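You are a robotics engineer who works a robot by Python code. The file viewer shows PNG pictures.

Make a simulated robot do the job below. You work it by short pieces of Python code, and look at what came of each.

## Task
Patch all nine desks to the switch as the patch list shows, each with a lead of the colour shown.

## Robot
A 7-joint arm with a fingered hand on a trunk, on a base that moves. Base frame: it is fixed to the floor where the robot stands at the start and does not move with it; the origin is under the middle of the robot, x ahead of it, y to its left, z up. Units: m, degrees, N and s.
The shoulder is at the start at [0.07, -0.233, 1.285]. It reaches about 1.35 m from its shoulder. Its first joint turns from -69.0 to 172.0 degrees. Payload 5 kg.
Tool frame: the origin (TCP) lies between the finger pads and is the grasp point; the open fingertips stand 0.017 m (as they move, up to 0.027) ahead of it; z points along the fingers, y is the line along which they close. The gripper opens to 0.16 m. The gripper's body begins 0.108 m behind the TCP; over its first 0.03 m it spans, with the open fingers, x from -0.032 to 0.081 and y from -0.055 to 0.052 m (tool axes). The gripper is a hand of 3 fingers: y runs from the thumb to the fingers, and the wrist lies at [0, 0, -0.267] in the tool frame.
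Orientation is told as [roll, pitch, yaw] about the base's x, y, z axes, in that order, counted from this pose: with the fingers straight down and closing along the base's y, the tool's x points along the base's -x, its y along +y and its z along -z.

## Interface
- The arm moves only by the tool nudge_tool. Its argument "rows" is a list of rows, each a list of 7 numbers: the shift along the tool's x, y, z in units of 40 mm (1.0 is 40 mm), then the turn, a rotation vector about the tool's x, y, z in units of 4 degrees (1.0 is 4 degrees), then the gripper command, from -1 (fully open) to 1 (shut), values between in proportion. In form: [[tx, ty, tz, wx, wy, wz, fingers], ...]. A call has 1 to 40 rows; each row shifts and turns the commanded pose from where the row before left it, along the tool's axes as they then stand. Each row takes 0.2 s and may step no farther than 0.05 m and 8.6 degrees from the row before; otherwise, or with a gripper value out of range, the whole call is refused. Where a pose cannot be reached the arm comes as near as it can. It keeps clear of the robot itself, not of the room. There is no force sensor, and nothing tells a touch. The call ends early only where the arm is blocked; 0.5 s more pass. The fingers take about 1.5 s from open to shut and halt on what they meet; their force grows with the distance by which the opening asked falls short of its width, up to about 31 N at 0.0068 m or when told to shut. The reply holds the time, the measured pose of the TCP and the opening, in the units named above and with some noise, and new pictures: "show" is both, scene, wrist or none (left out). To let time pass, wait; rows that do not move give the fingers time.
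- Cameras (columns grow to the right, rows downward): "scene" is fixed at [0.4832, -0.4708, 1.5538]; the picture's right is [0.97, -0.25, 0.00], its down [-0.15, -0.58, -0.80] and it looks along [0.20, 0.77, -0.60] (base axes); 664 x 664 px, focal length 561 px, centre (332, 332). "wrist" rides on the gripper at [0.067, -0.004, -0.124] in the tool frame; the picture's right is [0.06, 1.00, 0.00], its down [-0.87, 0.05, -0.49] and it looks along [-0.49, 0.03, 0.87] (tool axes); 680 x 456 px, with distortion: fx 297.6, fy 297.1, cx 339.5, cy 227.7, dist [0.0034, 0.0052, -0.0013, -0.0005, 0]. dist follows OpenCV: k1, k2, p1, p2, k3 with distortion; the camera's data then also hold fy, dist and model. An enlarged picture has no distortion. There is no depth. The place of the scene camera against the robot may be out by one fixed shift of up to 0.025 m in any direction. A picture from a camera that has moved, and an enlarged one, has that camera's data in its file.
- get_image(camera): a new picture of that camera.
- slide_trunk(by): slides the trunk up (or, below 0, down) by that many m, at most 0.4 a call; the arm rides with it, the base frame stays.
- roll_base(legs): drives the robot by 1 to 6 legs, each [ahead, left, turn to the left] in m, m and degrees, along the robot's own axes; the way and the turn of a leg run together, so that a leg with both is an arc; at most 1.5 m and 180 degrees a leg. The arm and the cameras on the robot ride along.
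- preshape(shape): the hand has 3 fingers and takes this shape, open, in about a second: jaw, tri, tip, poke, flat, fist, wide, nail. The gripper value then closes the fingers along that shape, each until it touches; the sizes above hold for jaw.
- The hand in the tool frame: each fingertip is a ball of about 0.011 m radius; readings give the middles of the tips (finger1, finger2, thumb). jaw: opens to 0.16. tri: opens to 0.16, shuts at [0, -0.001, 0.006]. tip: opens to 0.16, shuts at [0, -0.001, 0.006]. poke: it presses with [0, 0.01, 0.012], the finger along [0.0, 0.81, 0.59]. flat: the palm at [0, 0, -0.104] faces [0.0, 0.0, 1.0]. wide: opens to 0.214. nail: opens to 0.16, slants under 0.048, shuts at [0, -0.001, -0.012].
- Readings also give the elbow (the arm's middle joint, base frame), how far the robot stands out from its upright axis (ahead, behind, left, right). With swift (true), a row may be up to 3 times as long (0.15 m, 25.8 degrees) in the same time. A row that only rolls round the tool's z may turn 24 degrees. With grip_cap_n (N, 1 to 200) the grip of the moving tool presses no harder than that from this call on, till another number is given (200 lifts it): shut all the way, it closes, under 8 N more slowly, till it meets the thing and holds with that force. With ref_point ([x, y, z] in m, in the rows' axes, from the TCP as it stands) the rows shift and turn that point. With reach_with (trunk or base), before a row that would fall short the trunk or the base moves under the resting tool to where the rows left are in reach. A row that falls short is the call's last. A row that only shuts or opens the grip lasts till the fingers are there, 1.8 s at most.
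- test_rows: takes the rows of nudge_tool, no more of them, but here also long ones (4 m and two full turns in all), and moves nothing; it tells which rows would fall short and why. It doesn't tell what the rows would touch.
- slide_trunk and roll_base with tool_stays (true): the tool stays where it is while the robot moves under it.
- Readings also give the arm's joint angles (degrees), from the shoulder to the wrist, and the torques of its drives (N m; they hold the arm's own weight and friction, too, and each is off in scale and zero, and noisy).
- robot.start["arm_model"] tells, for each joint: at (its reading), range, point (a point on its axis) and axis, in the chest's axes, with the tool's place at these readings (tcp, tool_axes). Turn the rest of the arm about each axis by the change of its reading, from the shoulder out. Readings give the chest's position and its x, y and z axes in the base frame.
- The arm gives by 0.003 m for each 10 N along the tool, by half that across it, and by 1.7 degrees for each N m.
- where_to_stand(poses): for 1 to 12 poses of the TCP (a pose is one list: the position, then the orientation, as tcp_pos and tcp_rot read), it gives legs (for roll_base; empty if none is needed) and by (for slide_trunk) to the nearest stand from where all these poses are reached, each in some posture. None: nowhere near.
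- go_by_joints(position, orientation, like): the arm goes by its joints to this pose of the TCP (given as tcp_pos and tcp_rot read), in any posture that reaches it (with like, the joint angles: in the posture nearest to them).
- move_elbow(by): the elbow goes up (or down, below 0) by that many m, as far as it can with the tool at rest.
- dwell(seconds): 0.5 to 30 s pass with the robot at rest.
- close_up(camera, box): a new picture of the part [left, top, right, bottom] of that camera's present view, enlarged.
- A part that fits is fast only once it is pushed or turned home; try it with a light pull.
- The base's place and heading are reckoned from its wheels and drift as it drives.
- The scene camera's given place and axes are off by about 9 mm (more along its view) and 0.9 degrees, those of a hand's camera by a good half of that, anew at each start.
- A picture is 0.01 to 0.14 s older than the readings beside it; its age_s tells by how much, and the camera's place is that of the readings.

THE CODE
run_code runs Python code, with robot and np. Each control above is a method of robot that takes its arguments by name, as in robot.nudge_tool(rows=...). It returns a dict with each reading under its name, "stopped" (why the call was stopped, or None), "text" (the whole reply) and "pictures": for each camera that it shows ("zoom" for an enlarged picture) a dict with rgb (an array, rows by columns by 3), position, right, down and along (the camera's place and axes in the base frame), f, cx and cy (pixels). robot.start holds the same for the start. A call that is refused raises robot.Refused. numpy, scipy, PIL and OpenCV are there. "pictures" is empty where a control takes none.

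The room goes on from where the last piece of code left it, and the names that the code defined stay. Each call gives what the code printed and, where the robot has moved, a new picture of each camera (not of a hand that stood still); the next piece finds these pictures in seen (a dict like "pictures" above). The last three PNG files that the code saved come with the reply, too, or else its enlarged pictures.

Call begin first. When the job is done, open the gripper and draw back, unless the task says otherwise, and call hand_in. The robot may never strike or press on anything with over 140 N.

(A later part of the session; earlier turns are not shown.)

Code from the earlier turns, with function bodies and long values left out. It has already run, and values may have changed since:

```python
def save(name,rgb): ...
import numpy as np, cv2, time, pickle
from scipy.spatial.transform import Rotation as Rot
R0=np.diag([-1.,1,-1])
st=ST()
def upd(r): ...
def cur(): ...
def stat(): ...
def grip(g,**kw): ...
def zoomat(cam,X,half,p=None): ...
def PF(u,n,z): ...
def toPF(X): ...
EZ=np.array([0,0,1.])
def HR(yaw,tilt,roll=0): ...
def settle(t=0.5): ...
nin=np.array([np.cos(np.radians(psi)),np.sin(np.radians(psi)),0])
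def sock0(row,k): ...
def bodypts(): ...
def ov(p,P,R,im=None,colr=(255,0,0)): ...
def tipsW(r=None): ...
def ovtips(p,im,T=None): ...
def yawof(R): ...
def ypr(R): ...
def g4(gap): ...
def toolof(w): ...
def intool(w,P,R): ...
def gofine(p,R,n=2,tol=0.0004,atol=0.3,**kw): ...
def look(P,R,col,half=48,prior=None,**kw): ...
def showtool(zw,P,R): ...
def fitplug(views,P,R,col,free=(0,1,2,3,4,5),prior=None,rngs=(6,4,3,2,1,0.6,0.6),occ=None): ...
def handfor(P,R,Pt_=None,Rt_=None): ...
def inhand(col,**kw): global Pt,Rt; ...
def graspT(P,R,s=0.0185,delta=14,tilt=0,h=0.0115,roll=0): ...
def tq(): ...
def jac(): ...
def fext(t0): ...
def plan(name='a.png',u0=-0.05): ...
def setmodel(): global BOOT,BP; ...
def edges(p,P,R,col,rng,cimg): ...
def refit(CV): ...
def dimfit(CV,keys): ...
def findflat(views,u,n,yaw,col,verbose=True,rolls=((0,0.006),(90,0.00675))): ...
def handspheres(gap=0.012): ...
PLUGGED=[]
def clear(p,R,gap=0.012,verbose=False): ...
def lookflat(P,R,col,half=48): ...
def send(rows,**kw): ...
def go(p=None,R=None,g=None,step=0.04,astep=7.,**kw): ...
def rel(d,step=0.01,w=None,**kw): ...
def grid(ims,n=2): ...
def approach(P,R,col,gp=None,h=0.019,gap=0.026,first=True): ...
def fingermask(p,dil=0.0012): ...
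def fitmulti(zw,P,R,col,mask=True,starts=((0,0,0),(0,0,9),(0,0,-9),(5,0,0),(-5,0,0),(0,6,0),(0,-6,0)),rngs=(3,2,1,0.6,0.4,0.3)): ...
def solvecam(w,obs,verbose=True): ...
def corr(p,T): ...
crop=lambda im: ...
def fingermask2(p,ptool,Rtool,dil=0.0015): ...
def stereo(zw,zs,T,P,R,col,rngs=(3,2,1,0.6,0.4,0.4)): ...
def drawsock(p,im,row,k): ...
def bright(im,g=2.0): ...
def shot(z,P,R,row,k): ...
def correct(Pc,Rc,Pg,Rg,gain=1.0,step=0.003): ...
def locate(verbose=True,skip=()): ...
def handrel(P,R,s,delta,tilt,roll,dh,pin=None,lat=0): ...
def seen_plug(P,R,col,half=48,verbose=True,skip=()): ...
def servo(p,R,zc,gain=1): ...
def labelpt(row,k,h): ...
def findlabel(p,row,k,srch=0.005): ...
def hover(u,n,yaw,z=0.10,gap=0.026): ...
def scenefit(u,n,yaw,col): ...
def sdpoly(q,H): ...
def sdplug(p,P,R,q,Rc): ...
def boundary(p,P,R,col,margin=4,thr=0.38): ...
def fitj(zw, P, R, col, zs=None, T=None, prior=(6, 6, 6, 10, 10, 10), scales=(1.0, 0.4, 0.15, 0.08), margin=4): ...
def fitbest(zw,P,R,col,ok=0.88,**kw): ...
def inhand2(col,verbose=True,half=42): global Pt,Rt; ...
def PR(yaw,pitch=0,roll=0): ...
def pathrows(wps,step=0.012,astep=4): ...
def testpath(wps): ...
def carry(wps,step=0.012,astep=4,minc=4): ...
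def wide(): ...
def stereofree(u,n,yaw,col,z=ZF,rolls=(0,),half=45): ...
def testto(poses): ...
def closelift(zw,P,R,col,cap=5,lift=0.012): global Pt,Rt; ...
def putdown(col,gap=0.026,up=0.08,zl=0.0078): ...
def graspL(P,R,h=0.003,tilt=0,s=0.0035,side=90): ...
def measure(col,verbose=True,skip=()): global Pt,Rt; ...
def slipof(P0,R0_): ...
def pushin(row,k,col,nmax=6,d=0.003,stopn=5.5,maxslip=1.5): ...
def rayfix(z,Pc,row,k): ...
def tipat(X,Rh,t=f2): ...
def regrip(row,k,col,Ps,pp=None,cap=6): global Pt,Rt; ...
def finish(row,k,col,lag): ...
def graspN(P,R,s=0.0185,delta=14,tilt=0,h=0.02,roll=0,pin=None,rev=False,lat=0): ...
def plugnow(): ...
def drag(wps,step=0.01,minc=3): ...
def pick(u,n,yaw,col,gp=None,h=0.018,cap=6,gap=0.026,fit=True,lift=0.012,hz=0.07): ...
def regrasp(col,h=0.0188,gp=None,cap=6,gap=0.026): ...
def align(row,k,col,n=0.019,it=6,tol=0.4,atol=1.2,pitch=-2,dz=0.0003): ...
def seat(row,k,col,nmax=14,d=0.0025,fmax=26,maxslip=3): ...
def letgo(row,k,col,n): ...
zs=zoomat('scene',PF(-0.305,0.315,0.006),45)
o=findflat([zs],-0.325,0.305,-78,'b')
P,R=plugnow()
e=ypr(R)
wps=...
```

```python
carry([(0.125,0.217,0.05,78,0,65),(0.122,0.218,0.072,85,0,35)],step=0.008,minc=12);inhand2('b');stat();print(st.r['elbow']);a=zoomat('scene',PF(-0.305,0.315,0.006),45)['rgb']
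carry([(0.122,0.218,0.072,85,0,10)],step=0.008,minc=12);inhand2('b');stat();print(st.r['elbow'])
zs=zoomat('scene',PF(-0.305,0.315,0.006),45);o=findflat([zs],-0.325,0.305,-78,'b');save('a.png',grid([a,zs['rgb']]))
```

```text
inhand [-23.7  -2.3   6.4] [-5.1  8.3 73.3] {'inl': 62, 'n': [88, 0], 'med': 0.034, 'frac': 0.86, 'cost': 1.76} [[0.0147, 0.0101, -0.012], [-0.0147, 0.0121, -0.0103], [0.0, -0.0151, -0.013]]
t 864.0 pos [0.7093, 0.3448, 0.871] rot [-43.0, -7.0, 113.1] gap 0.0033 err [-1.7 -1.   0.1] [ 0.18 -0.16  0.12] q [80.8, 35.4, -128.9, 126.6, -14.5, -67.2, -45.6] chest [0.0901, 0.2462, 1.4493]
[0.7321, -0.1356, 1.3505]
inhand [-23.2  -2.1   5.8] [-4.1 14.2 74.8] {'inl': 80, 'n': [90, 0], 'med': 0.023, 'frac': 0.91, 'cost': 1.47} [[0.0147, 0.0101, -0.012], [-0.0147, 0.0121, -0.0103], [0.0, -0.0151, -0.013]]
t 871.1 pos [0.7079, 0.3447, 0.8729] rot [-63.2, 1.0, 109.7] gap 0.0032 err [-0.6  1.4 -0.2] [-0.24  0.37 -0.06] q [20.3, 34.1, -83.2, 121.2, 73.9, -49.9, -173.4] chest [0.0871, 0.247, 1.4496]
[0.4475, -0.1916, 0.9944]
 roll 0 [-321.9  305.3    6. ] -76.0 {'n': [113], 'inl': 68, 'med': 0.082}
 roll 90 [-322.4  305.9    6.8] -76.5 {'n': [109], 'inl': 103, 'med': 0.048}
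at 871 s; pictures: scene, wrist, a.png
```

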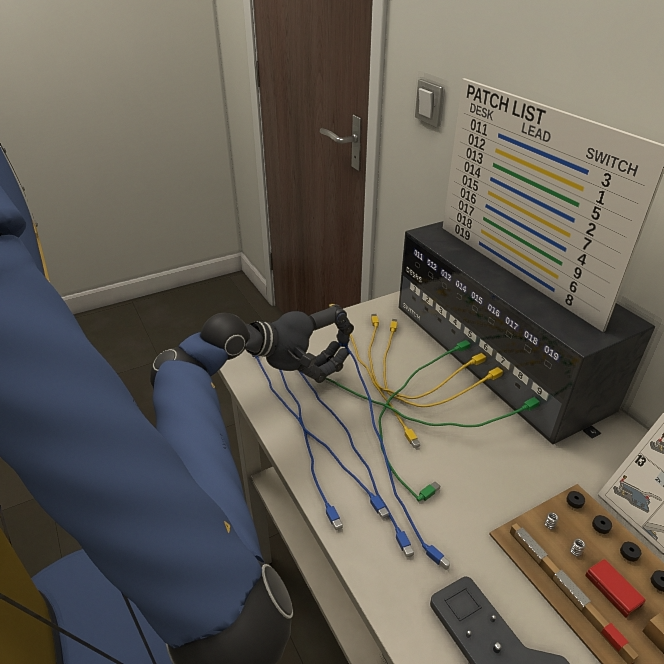

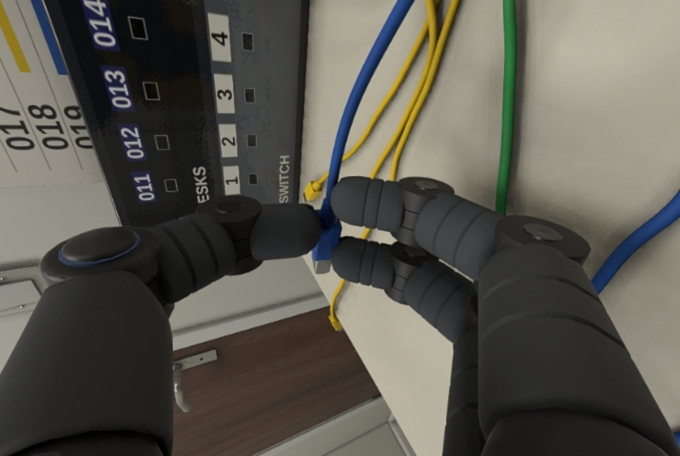

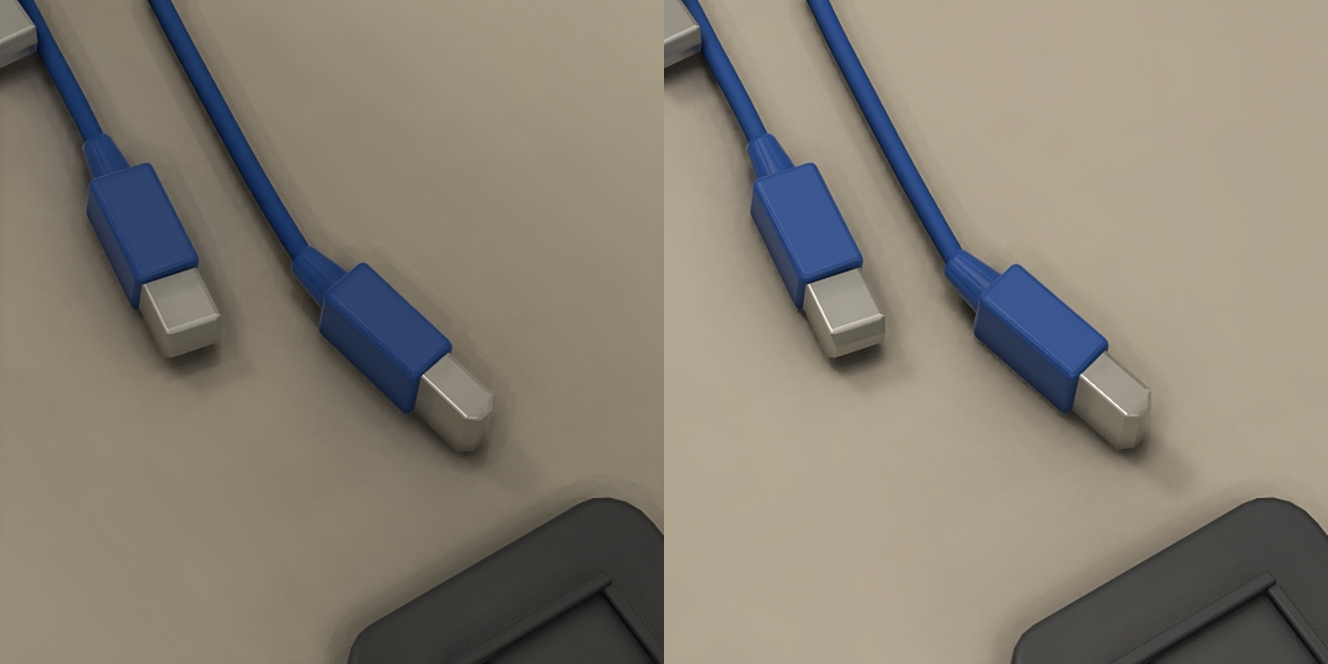

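```python
for wps in ([(0.125,0.215,0.06,80,0,33)],[(0.125,0.215,0.06,80,0,33),(0.125,0.213,0.043,75,0,33)],[(0.125,0.215,0.072,80,0,50)],[(0.125,0.215,0.072,80,0,75)]):
    print(testpath(wps))
print(robot.test_rows(rows=pathrows([(0.125,0.215,0.06,80,0,33)],0.05,8)[0])['text'])
print(toPF(np.array(st.r['elbow'])))
```

```text
('every row is in reach', 27.9)
('every row is in reach', 14.9)
('every row is in reach', 31.4)
("would fall short: row 5, 6 (row 5: the arm would meet the robot's body; short by 0.001 m and 10.0 degrees; another posture of the arm reaches the last pose; with reach_with the robot looks for a place from which the rows are in reach)", 34.8)
every row is in reach
fingertips at the last pose, as now bent (base frame): [[0.702, 0.328, 0.859], [0.692, 0.356, 0.861], [0.715, 0.345, 0.879]]
[-0.3507  0.6139  0.1945]
at 871 s; pictures: scene, wrist
```

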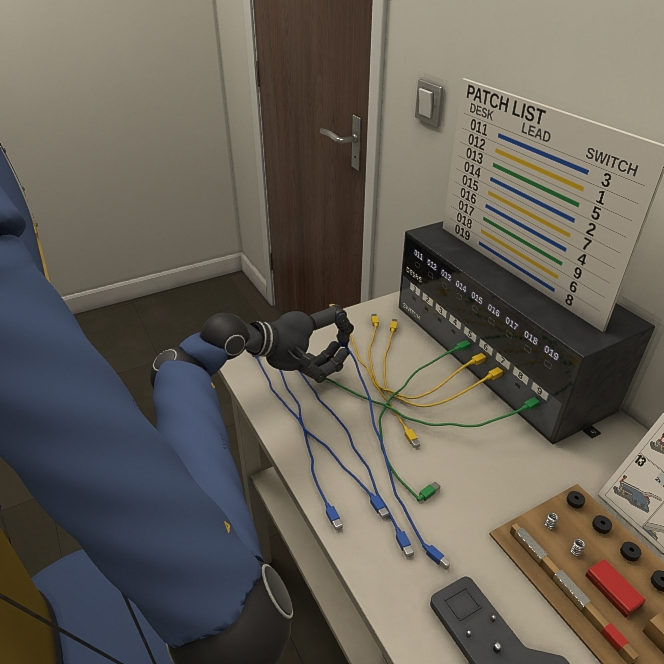

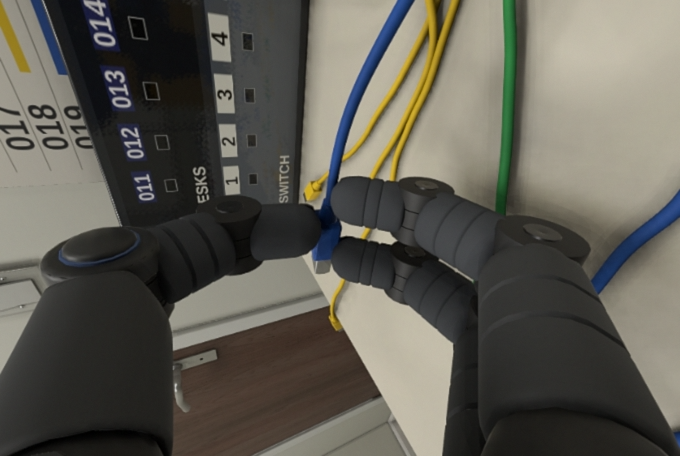

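```python
for i in range(3):
    r=upd(robot.move_elbow(by=0.13));stat();print(st.r['elbow'],r['stopped'])
inhand2('b');print(testpath([(0.125,0.215,0.06,80,0,33),(0.125,0.213,0.043,75,0,33)]),testpath([(0.125,0.215,0.072,80,0,75)]))
```

```text
t 872.3 pos [0.7079, 0.3447, 0.8729] rot [-63.3, 0.9, 109.7] gap 0.0032 err [-0.6  1.4 -0.2] [-0.11  0.31 -0.06] q [30.9, 34.5, -97.0, 120.6, 83.0, -53.0, -170.8] chest [0.088, 0.2465, 1.45]
[0.5154, -0.1757, 1.0336] None
t 872.8 pos [0.7078, 0.3448, 0.873] rot [-63.2, 0.9, 109.7] gap 0.0032 err [-0.7  1.5 -0.1] [-0.14  0.41 -0.06] q [30.9, 34.4, -96.9, 120.6, 83.0, -53.2, -170.9] chest [0.0877, 0.2464, 1.4501]
[0.5127, -0.1763, 1.0317] None
t 873.3 pos [0.7077, 0.3448, 0.873] rot [-63.2, 0.9, 109.7] gap 0.0032 err [-0.8  1.5 -0.1] [-0.14  0.41 -0.06] q [30.9, 34.4, -96.9, 120.6, 83.0, -53.2, -170.9] chest [0.0877, 0.2463, 1.4501]
[0.5127, -0.1763, 1.0317] None
inhand [-23.3  -2.1   5.9] [-4.1 14.2 74.8] {'inl': 80, 'n': [88, 0], 'med': 0.025, 'frac': 0.93, 'cost': 1.43} [[0.0147, 0.0101, -0.012], [-0.0147, 0.0121, -0.0103], [0.0, -0.0151, -0.013]]
('every row is in reach', 14.9) ("would fall short: row 5, 6 (row 5: the arm would meet the robot's body; short by 0.001 m and 10.0 degrees; another posture of the arm reaches the last pose; with reach_with the robot looks for a place from which the rows are in reach)", 34.9)
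at 873 s; pictures: scene, wrist, 2236_zoom.png
```

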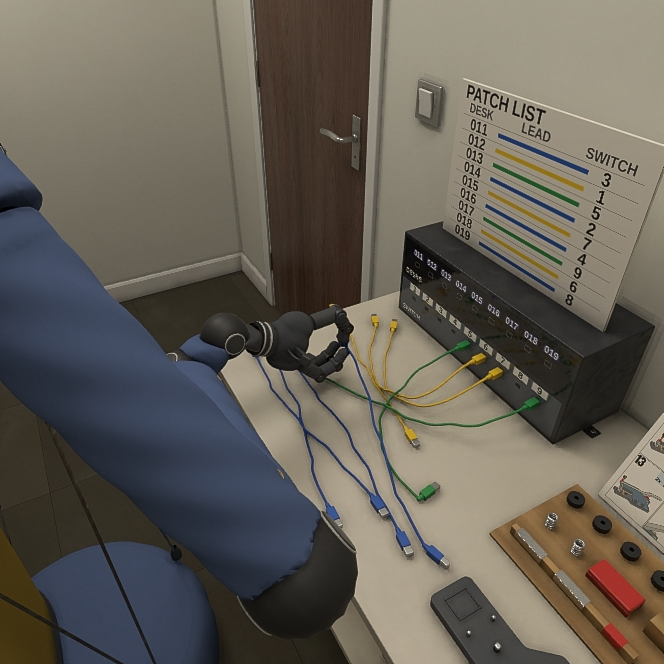

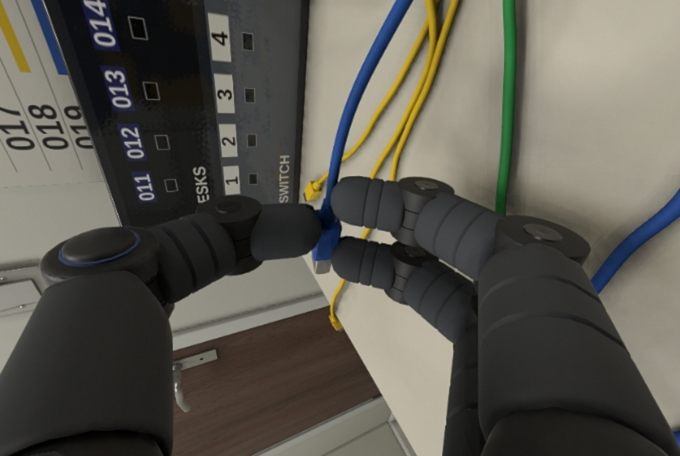

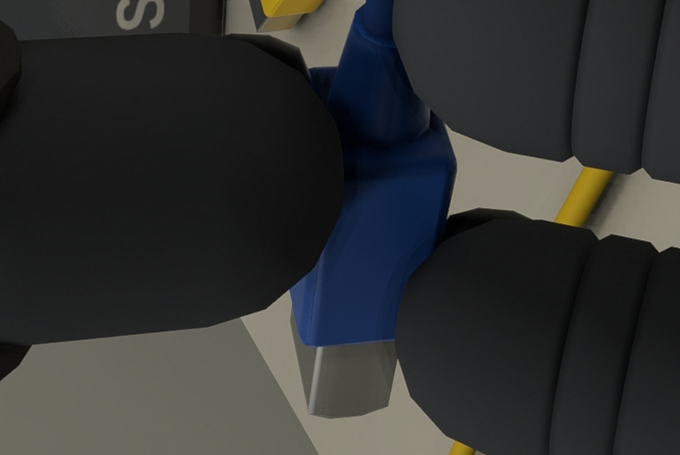

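```python
carry([(0.125,0.215,0.066,82,0,22)],step=0.008,minc=12);stat();print(toPF(np.array(st.r['elbow'])))
carry([(0.125,0.214,0.055,78,0,33)],step=0.008,minc=12);stat();print(toPF(np.array(st.r['elbow'])));zw,P,R,inf=inhand2('b');print(toPF(P),ypr(R),clear(*cur(),0.012))
save('a.png',zoomat('scene',P,70)['rgb'])
```

```text
t 875.0 pos [0.7135, 0.3472, 0.8653] rot [-54.4, -5.2, 111.0] gap 0.0032 err [ 1.8 -0.3 -0.3] [ 0.16 -0.4   0.07] q [34.8, 40.1, -94.8, 123.3, 59.1, -63.2, -145.5] chest [0.0876, 0.2464, 1.4502]
[-0.3989  0.5326  0.2775]
t 877.2 pos [0.7105, 0.347, 0.8551] rot [-42.9, -7.6, 105.8] gap 0.0032 err [-0.4 -0.6  0.5] [-0.19  0.25  0.16] q [26.7, 41.3, -73.5, 124.6, 14.0, -74.2, -112.5] chest [0.0875, 0.2463, 1.4498]
[-0.4095  0.5779  0.2583]
inhand [-23.6  -2.1   6.1] [-4.1 14.2 74.6] {'inl': 77, 'n': [91, 0], 'med': 0.017, 'frac': 0.9, 'cost': 1.64} [[0.0147, 0.0101, -0.012], [-0.0147, 0.0121, -0.0103], [0.0, -0.0151, -0.013]]
[0.1248 0.2173 0.0552] [78.4111  0.1076 33.0509] {'table': (25.2, 4), 'panel': (185.4, 38), 'list': (245.8, 43), 'plugs': (184.6, 38)}
at 877 s; pictures: scene, wrist, a.png
```

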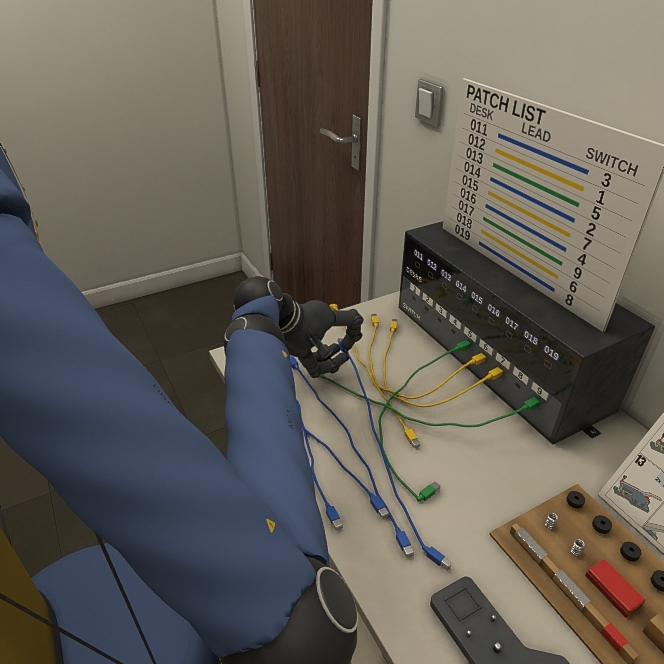

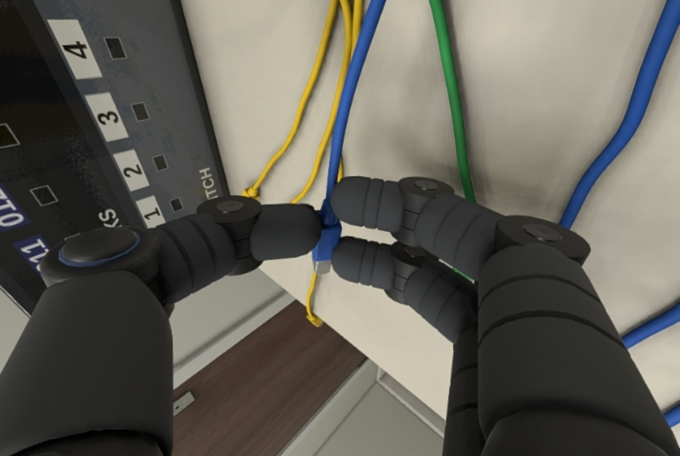

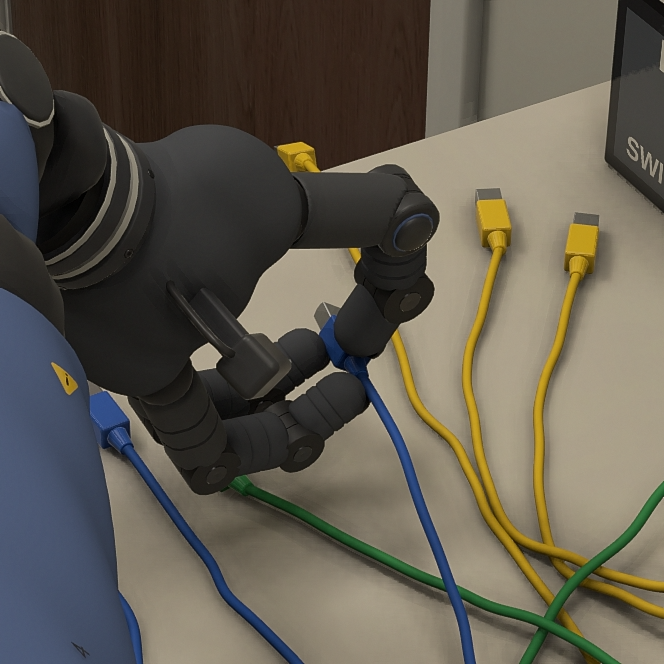

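```python
for i in range(3):
    r=upd(robot.move_elbow(by=0.13));stat();print(st.r['elbow'],r['stopped'])
rel(-EZ*0.009,step=0.004);settle();grip(g4(0.024));settle(1.0)
a=zoomat('wrist',PF(0.115,0.215,0.02),110)['rgb'];save('a.png',a)
```

```text
t 879.4 pos [0.7114, 0.3478, 0.8561] rot [-43.0, -7.6, 105.8] gap 0.0032 err [0.5 0.2 1.5] [-0.16  0.15  0.15] q [52.4, 42.9, -98.1, 124.7, -10.6, -74.5, -69.5] chest [0.089, 0.246, 1.4499]
[0.6258, -0.2185, 1.1806] None
t 881.5 pos [0.7103, 0.3485, 0.8553] rot [-43.0, -7.7, 105.9] gap 0.0033 err [-0.6  0.9  0.7] [-0.06  0.18  0.25] q [75.6, 33.7, -122.1, 124.5, -29.9, -72.3, -29.4] chest [0.0896, 0.2467, 1.4501]
[0.7278, -0.1208, 1.31] None
t 883.4 pos [0.7108, 0.3483, 0.8554] rot [-43.0, -7.7, 105.9] gap 0.0033 err [-0.1  0.7  0.8] [-0.06  0.18  0.25] q [92.5, 15.6, -143.4, 124.7, -36.3, -68.4, 3.8] chest [0.0892, 0.247, 1.445]
[0.7676, 0.0494, 1.4415] None
at 887 s; pictures: scene, wrist, a.png
```

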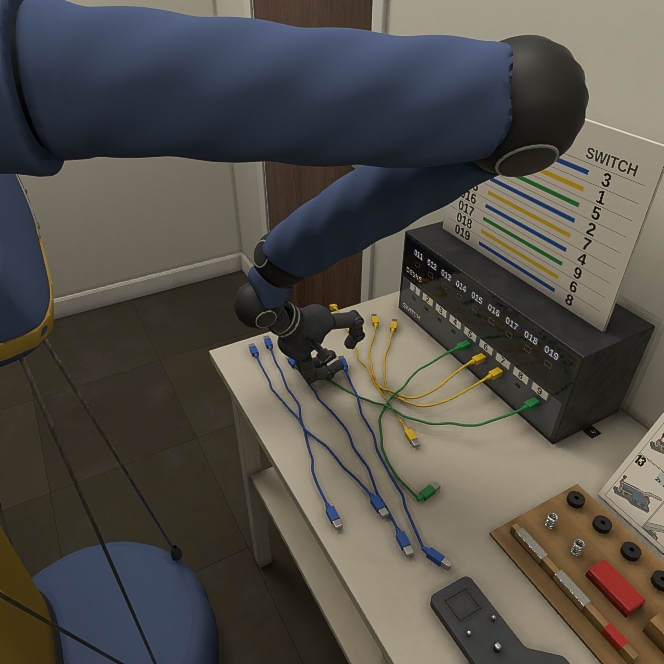

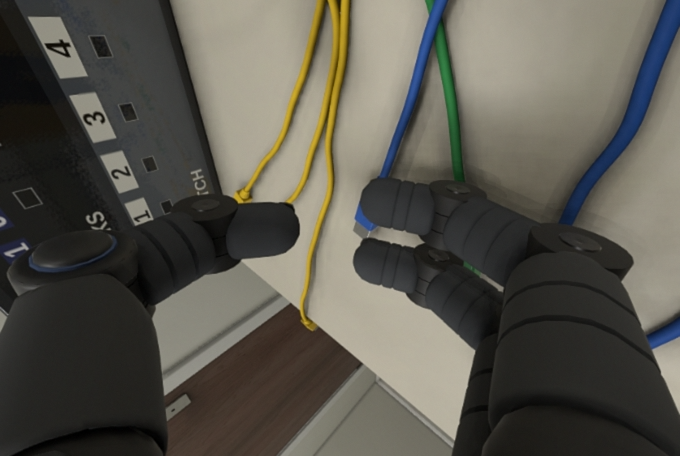

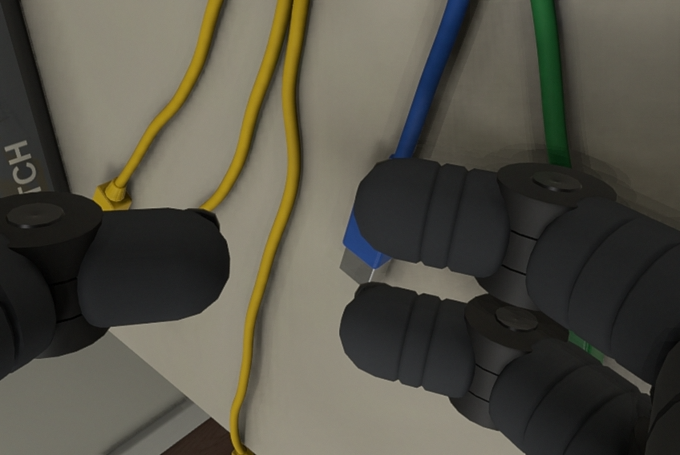

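```python
rel(EZ*0.04,step=0.015);go(PF(0.09,0.22,0.10),HR(75,10),step=0.02,astep=5);settle();stat()
zw=zoomat('wrist',PF(0.115,0.215,0.006),70);o=findflat([zw],0.125,0.213,75,'b')
zs=zoomat('scene',PF(-0.305,0.315,0.006),45);o2=findflat([zs],-0.322,0.305,-76,'b');save('a.png',zw['rgb']);save('c.png',zs['rgb']);plan('b.png',0)
```

```text
t 892.0 pos [0.7126, 0.3357, 0.899] rot [-0.4, -10.0, 90.0] gap 0.0237 err [-0.6 -0.7 -0.9] [ 0.   -0.39 -0.15] q [88.5, 34.0, -113.7, 115.8, -58.2, -12.7, 1.9] chest [0.0897, 0.2477, 1.446]
 roll 0 [129.3 214.1   6. ] 74.4 {'n': [96], 'inl': 96, 'med': 0.078}
 roll 90 [128.2 213.5   6.8] 72.9 {'n': [69], 'inl': 41, 'med': 0.123}
 roll 0 [-324.1  305.4    6. ] -68.6 {'n': [115], 'inl': 69, 'med': 0.073}
 roll 90 [-324.6  306.     6.8] -69.1 {'n': [113], 'inl': 106, 'med': 0.037}
at 892 s; pictures: scene, wrist, a.png, c.png, b.png
```

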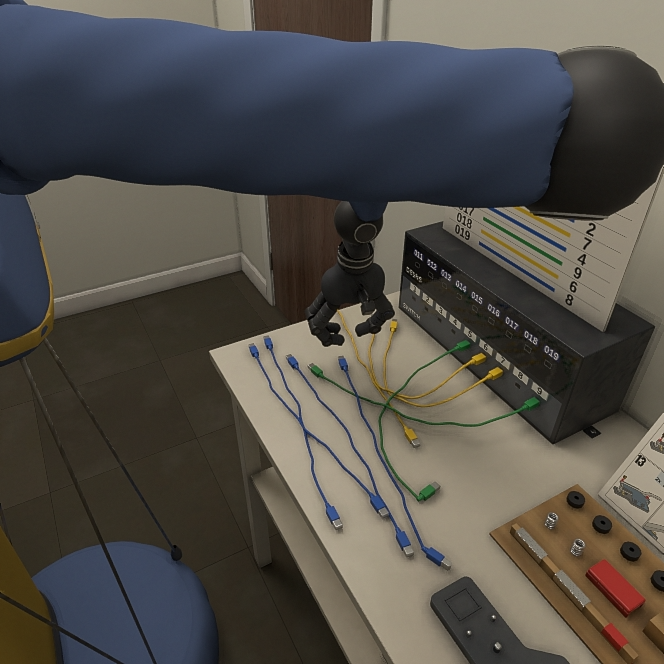

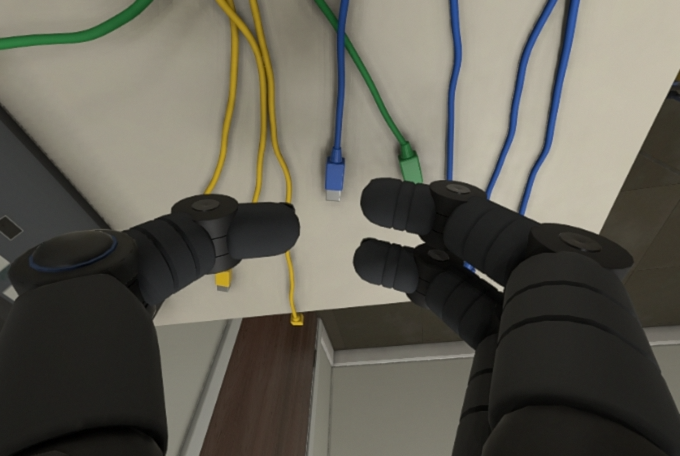

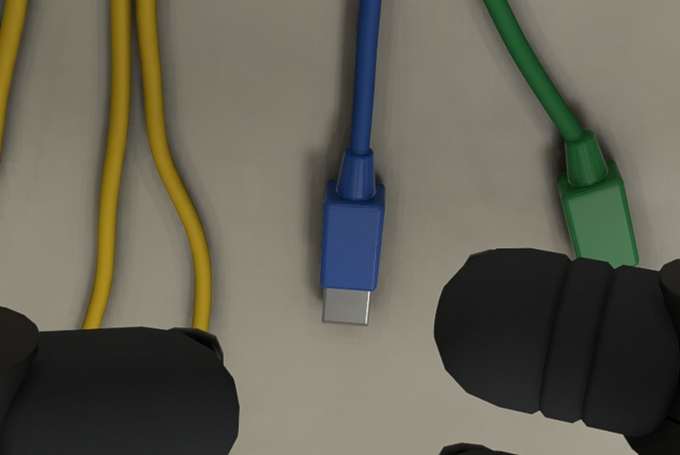

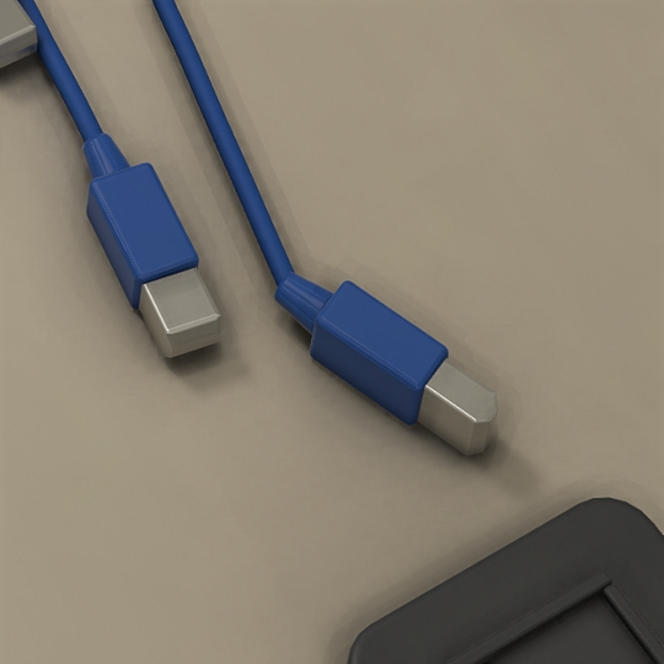

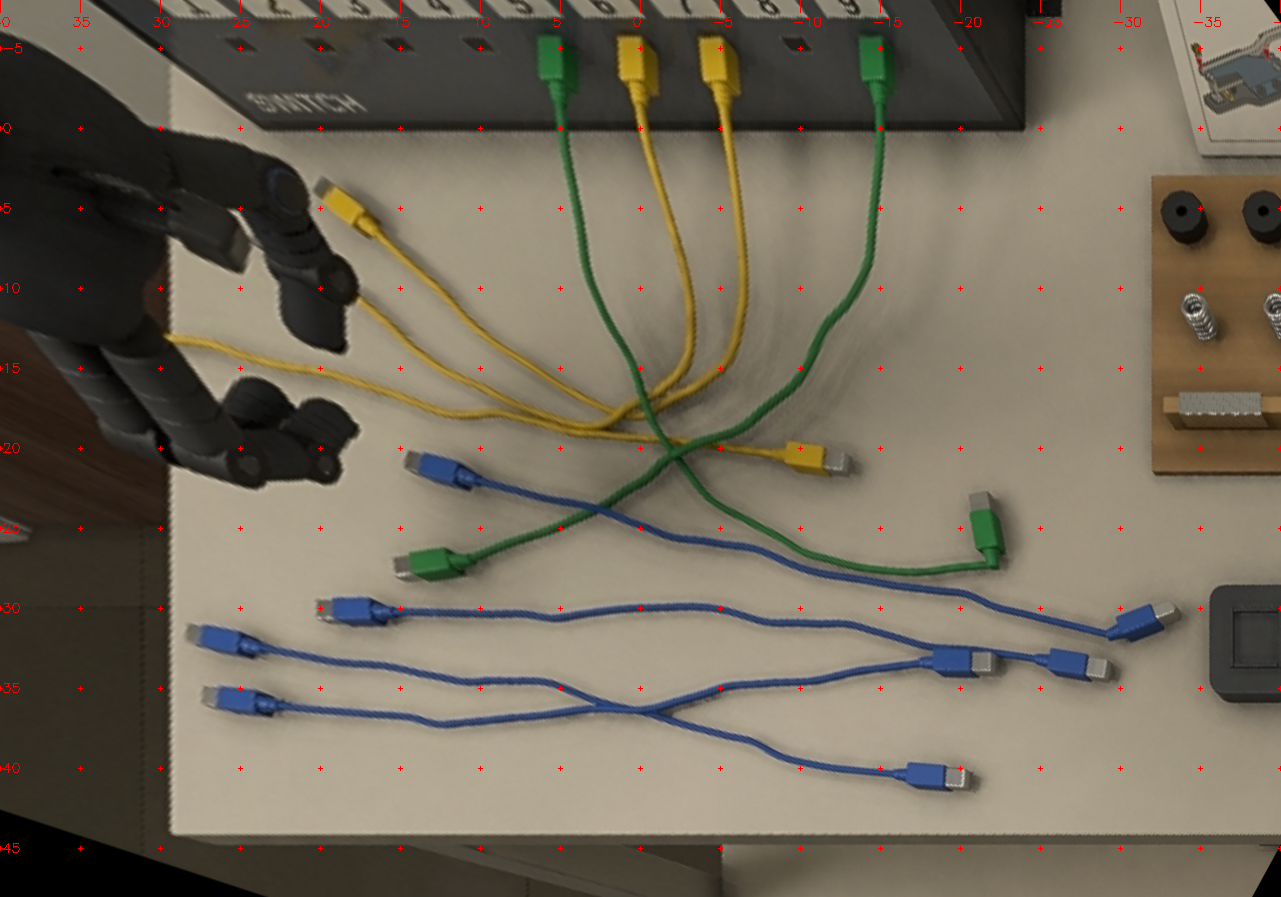

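```python
GP=dict(s=0.0182,delta=5,tilt=11,roll=0)
inf=pick(0.1293,0.2141,74.4,'b',fit=False,h=0.0184,cap=7)
```

```text
flat [130.  214.1   6.1] 74.4 {'n': [113], 'inl': 92, 'med': 0.084} | freez [128.3 214.4   8.1] {'n': [114], 'inl': 110, 'med': 0.031}
flat [129.9 214.1   6.1] 74.4 {'n': [112], 'inl': 83, 'med': 0.084} | freez [127.7 214.5   8.3] {'n': [112], 'inl': 105, 'med': 0.037}
flat [129.9 213.7   6.1] 74.4 {'n': [108], 'inl': 83, 'med': 0.068} | freez [128.2 214.1   7.7] {'n': [109], 'inl': 103, 'med': 0.038}
 off (along,lat,up) [-1.2 -2.2 -0.8]
flat [130.4 213.3   6.1] 74.3 {'n': [108], 'inl': 64, 'med': 0.069} | freez [127.4 214.    9. ] {'n': [108], 'inl': 101, 'med': 0.033}
 off (along,lat,up) [ 0.8 -0.6 -0.4]
inhand [-23.9  -1.9   4.8] [-3.1 12.  -2. ] {'inl': 84, 'n': [111, 0], 'med': 0.039, 'frac': 0.85, 'cost': 1.9} [[0.0154, 0.0104, -0.0101], [-0.0142, 0.0131, -0.0108], [-0.0002, -0.0159, -0.0138]]
inhand [-24.3  -1.2   7.6] [-2.8 14.5 -5.3] {'inl': 81, 'n': [97, 0], 'med': 0.026, 'frac': 0.89, 'cost': 1.71} [[0.0146, 0.0098, -0.0119], [-0.0152, 0.0123, -0.0101], [-0.0004, -0.0159, -0.0127]]
t 903.5 pos [0.7112, 0.3528, 0.8169] rot [-1.3, -11.3, 94.6] gap 0.0027 err [ 0.1  2.2 -0.5] [ 0.37 -0.29 -0.07] q [81.4, 32.0, -114.8, 109.9, -52.6, -17.0, -7.9] chest [0.0897, 0.2479, 1.446]
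at 903 s; pictures: scene, wrist, a.png
```

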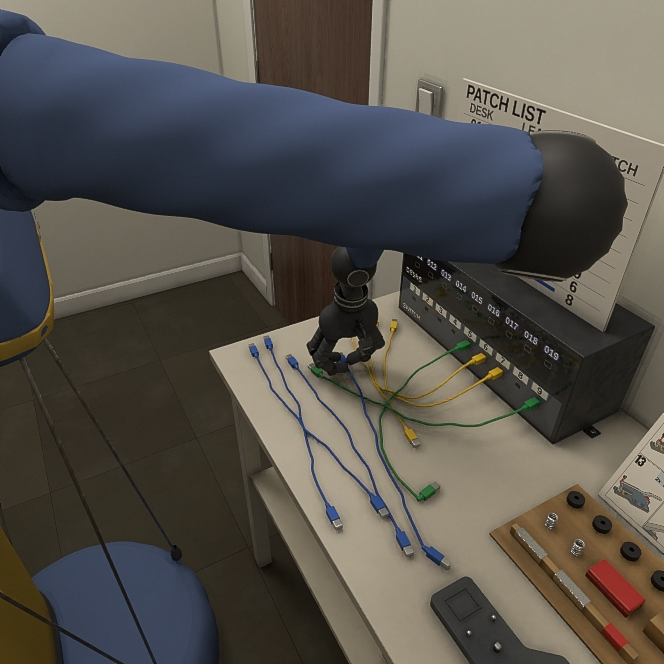

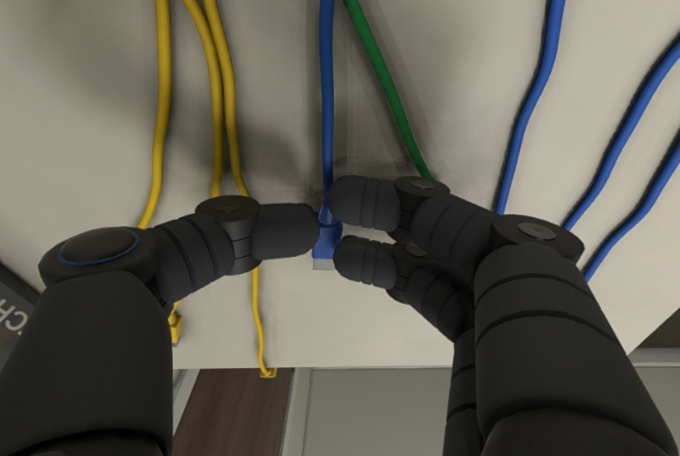

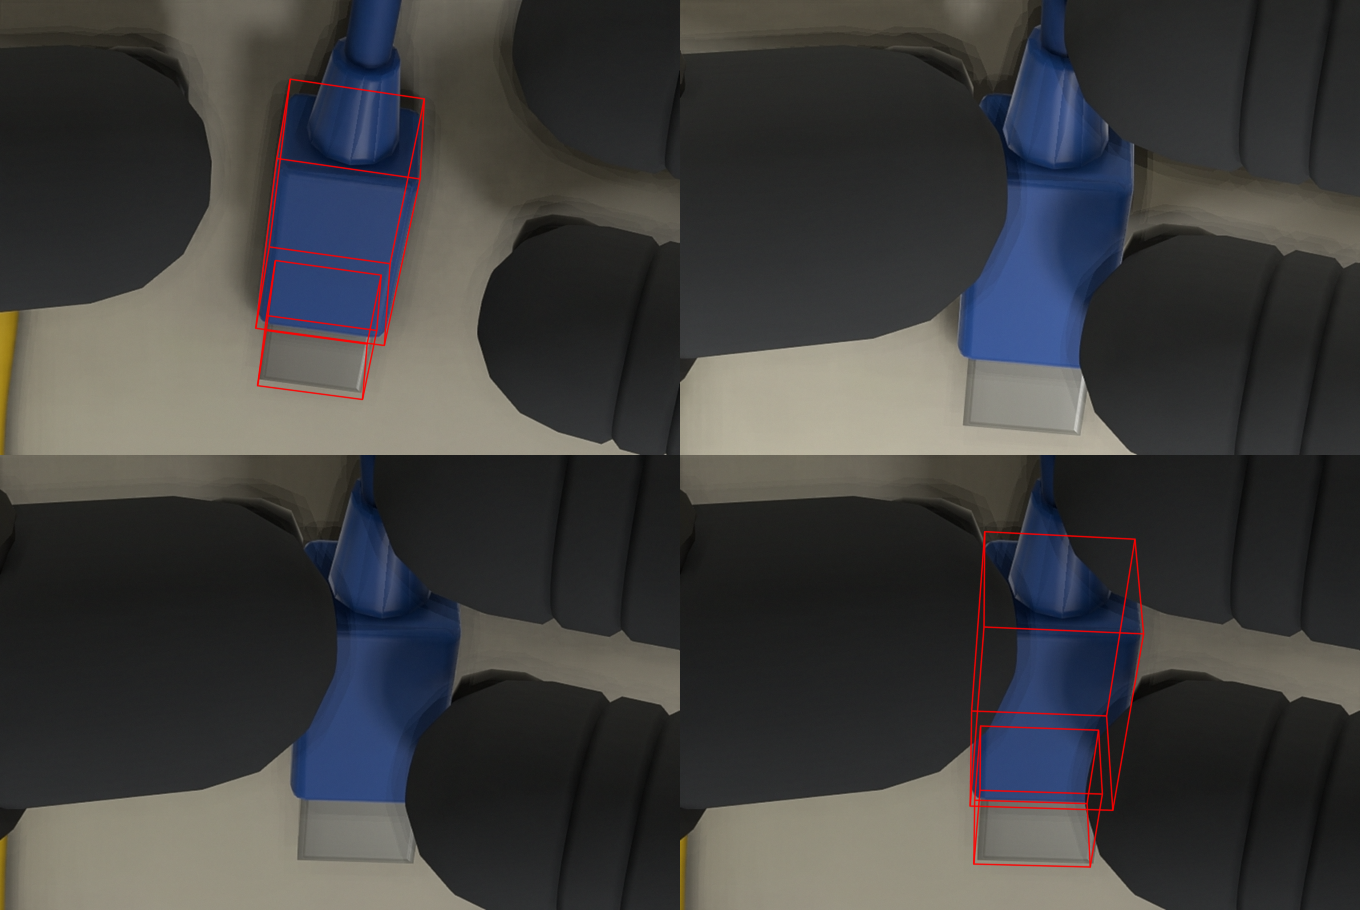

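```python
def mkin(x,y,z,yw,pt,ro): return np.array([x,y,z])*1e-3,R0.T@Rot.from_euler('ZYX',[yw,pt,ro],degrees=True).as_matrix()
print(showtool(zoomat('wrist',cur()[0],40),*plugnow()),np.allclose(R0,R0.T))
PLs=PLUGGED.copy()
for nm,ih in(('f',(-23.9,-2.9,5.1,-3.6,15.5,-9.4)),('good',(-23.3,-0.6,4.8,-0.5,15.5,0))):
    a,b=mkin(*ih)
    for ro in(0,-3,-6,-9):
        p,Rh=handfor(sock0(0,8)-nin*0.005,PR(0,0,ro),a,b);o=[]
        for nb in((0,7),(0,9)):
            PLUGGED[:]=[nb];o.append(clear(p,Rh,0.012)['plugs'])
        print(nm,ro,o)
PLUGGED[:]=PLs
inf=regrasp('b',h=0.0172,cap=7)
```

```text
(array([-24.5,  -3.2,   8.9]), array([-2.9, 14.7, -5.2])) True
f 0 [(7.2, 20), (-5.6, 38)]
f -3 [(5.1, 20), (-4.1, 37)]
f -6 [(3.0, 20), (-2.6, 37)]
f -9 [(1.0, 20), (-1.0, 37)]
good 0 [(1.3, 20), (-0.6, 37)]
good -3 [(-0.8, 20), (1.0, 37)]
good -6 [(-2.9, 20), (2.8, 37)]
good -9 [(-5.0, 20), (4.6, 37)]
flat [128.6 214.7   6.1] 78.0 {'n': [111], 'inl': 109, 'med': 0.035} | freez [127.8 214.8   6.9] {'n': [111], 'inl': 106, 'med': 0.028}
flat [131.7 214.1   6.1] 78.0 {'n': [107], 'inl': 80, 'med': 0.096} | freez [129.6 214.5   8.1] {'n': [107], 'inl': 104, 'med': 0.028}
 off (along,lat,up) [ 2.9 -2.3 -1.5]
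flat [131.  215.1   6.1] 77.9 {'n': [108], 'inl': 82, 'med': 0.082} | freez [129.1 215.4   7.9] {'n': [108], 'inl': 104, 'med': 0.031}
 off (along,lat,up) [0.3 0.  0.1]
inhand [-23.3   0.8   2.2] [ 3.6 14.2 -0.4] {'inl': 83, 'n': [101, 0], 'med': 0.04, 'frac': 0.87, 'cost': 1.3} [[0.0157, 0.0081, -0.0116], [-0.0147, 0.0137, -0.0109], [-0.0007, -0.0157, -0.0138]]
inhand [-23.8  -0.8   4.7] [-0.6 16.6 -5.8] {'inl': 89, 'n': [95, 0], 'med': 0.018, 'frac': 0.91, 'cost': 1.25} [[0.0157, 0.0081, -0.0116], [-0.0147, 0.0137, -0.0109], [-0.0007, -0.0157, -0.0138]]
t 915.6 pos [0.7131, 0.3547, 0.8164] rot [-1.4, -10.8, 97.9] gap 0.0028 err [0.9 0.6 1.8] [-0.1  -0.44 -0.35] q [81.4, 31.6, -114.7, 109.2, -53.1, -16.2, -11.1] chest [0.0896, 0.247, 1.446]
at 916 s; pictures: scene, wrist, a.png
```

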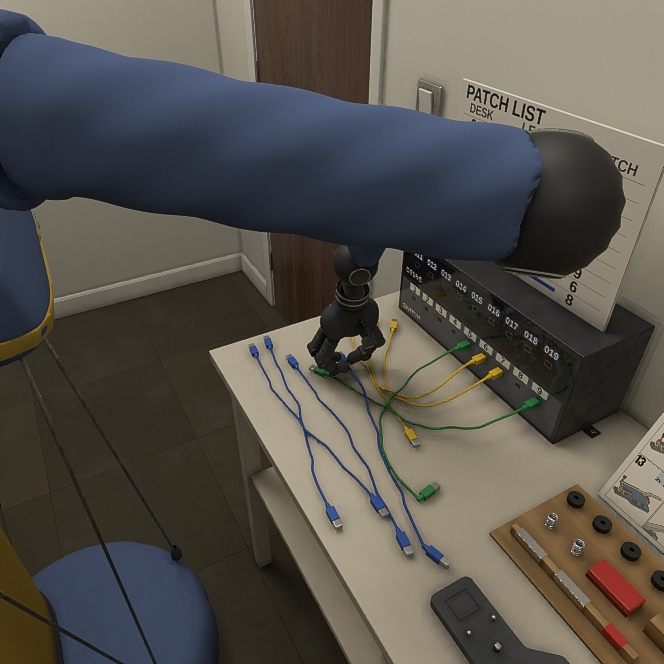

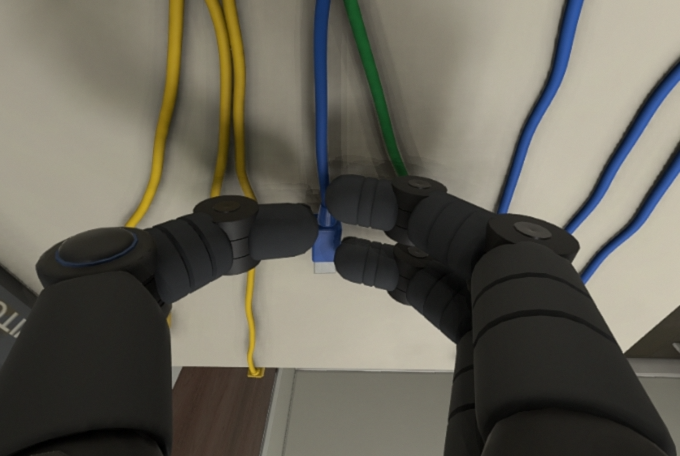

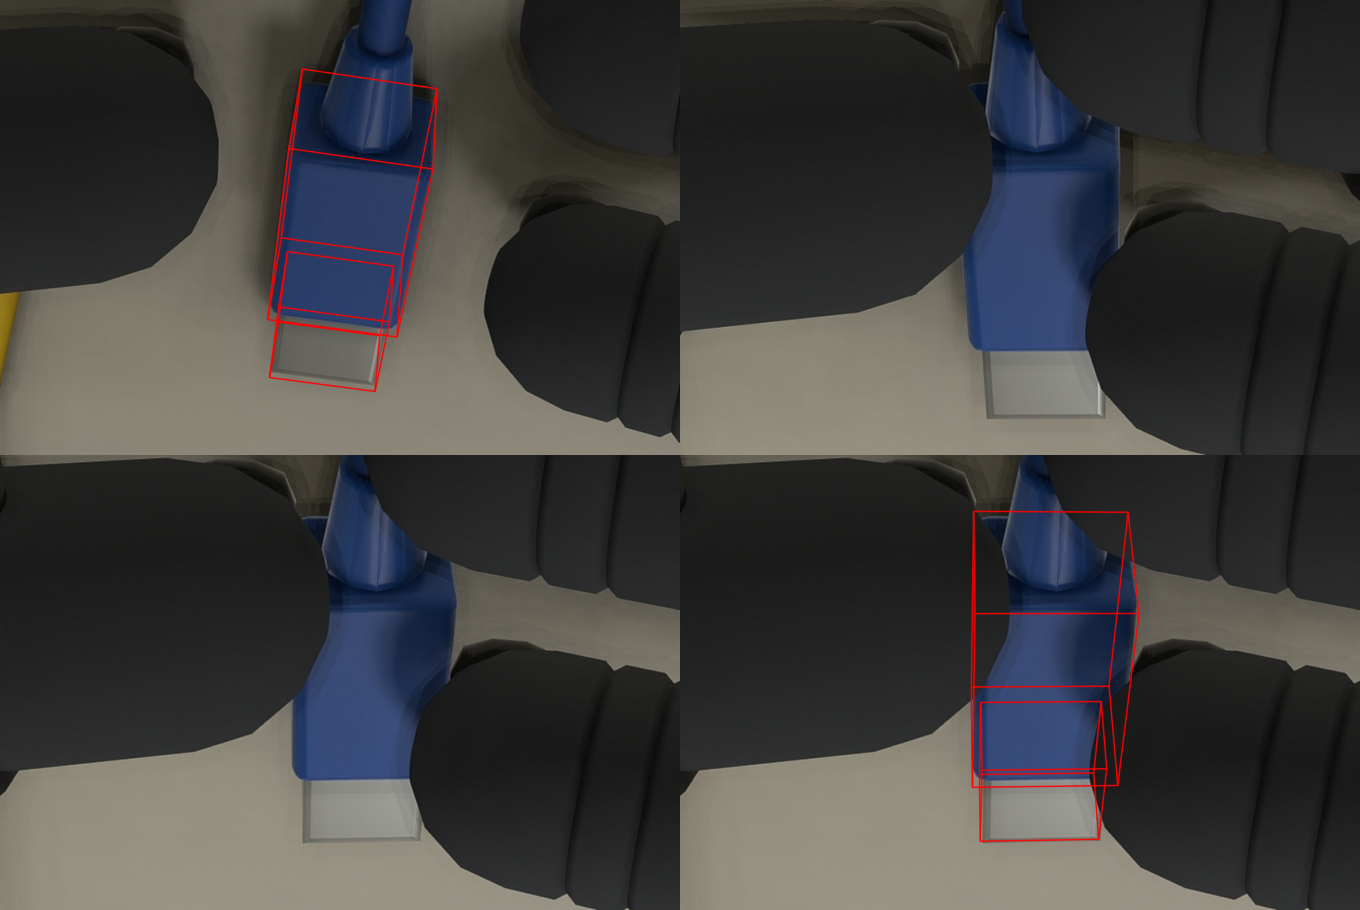

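```python
wps=[(0.122,0.195,0.045,65,0,-6),(0.08,0.12,0.085,45,0,-6),(0.0,0.08,0.11,25,0,-6)]
print(testpath(wps));carry(wps,step=0.012);inhand2('b');upd(robot.move_elbow(by=0.12));a=wide()
wps=[(-0.09,0.06,0.11,8,0,-6),(-0.138,0.05,0.09,0,0,-6)]
carry(wps,step=0.012);inhand2('b');upd(robot.move_elbow(by=0.12));save('a.png',grid([a,wide()]));plan('b.png',0)
```

```text
('every row is in reach', 15.4)
inhand [-23.8  -0.8   4.3] [-0.8 14.  -6. ] {'inl': 86, 'n': [105, 0], 'med': 0.03, 'frac': 0.9, 'cost': 1.49} [[0.0157, 0.0081, -0.0116], [-0.0147, 0.0137, -0.0109], [-0.0007, -0.0157, -0.0138]]
inhand [-23.7  -0.8   3.7] [-1.3  9.6 -6.1] {'inl': 68, 'n': [107, 0], 'med': 0.054, 'frac': 0.81, 'cost': 2.31} [[0.0157, 0.0081, -0.0116], [-0.0147, 0.0137, -0.0109], [-0.0007, -0.0157, -0.0138]]
at 928 s; pictures: scene, wrist, a.png, b.png
```

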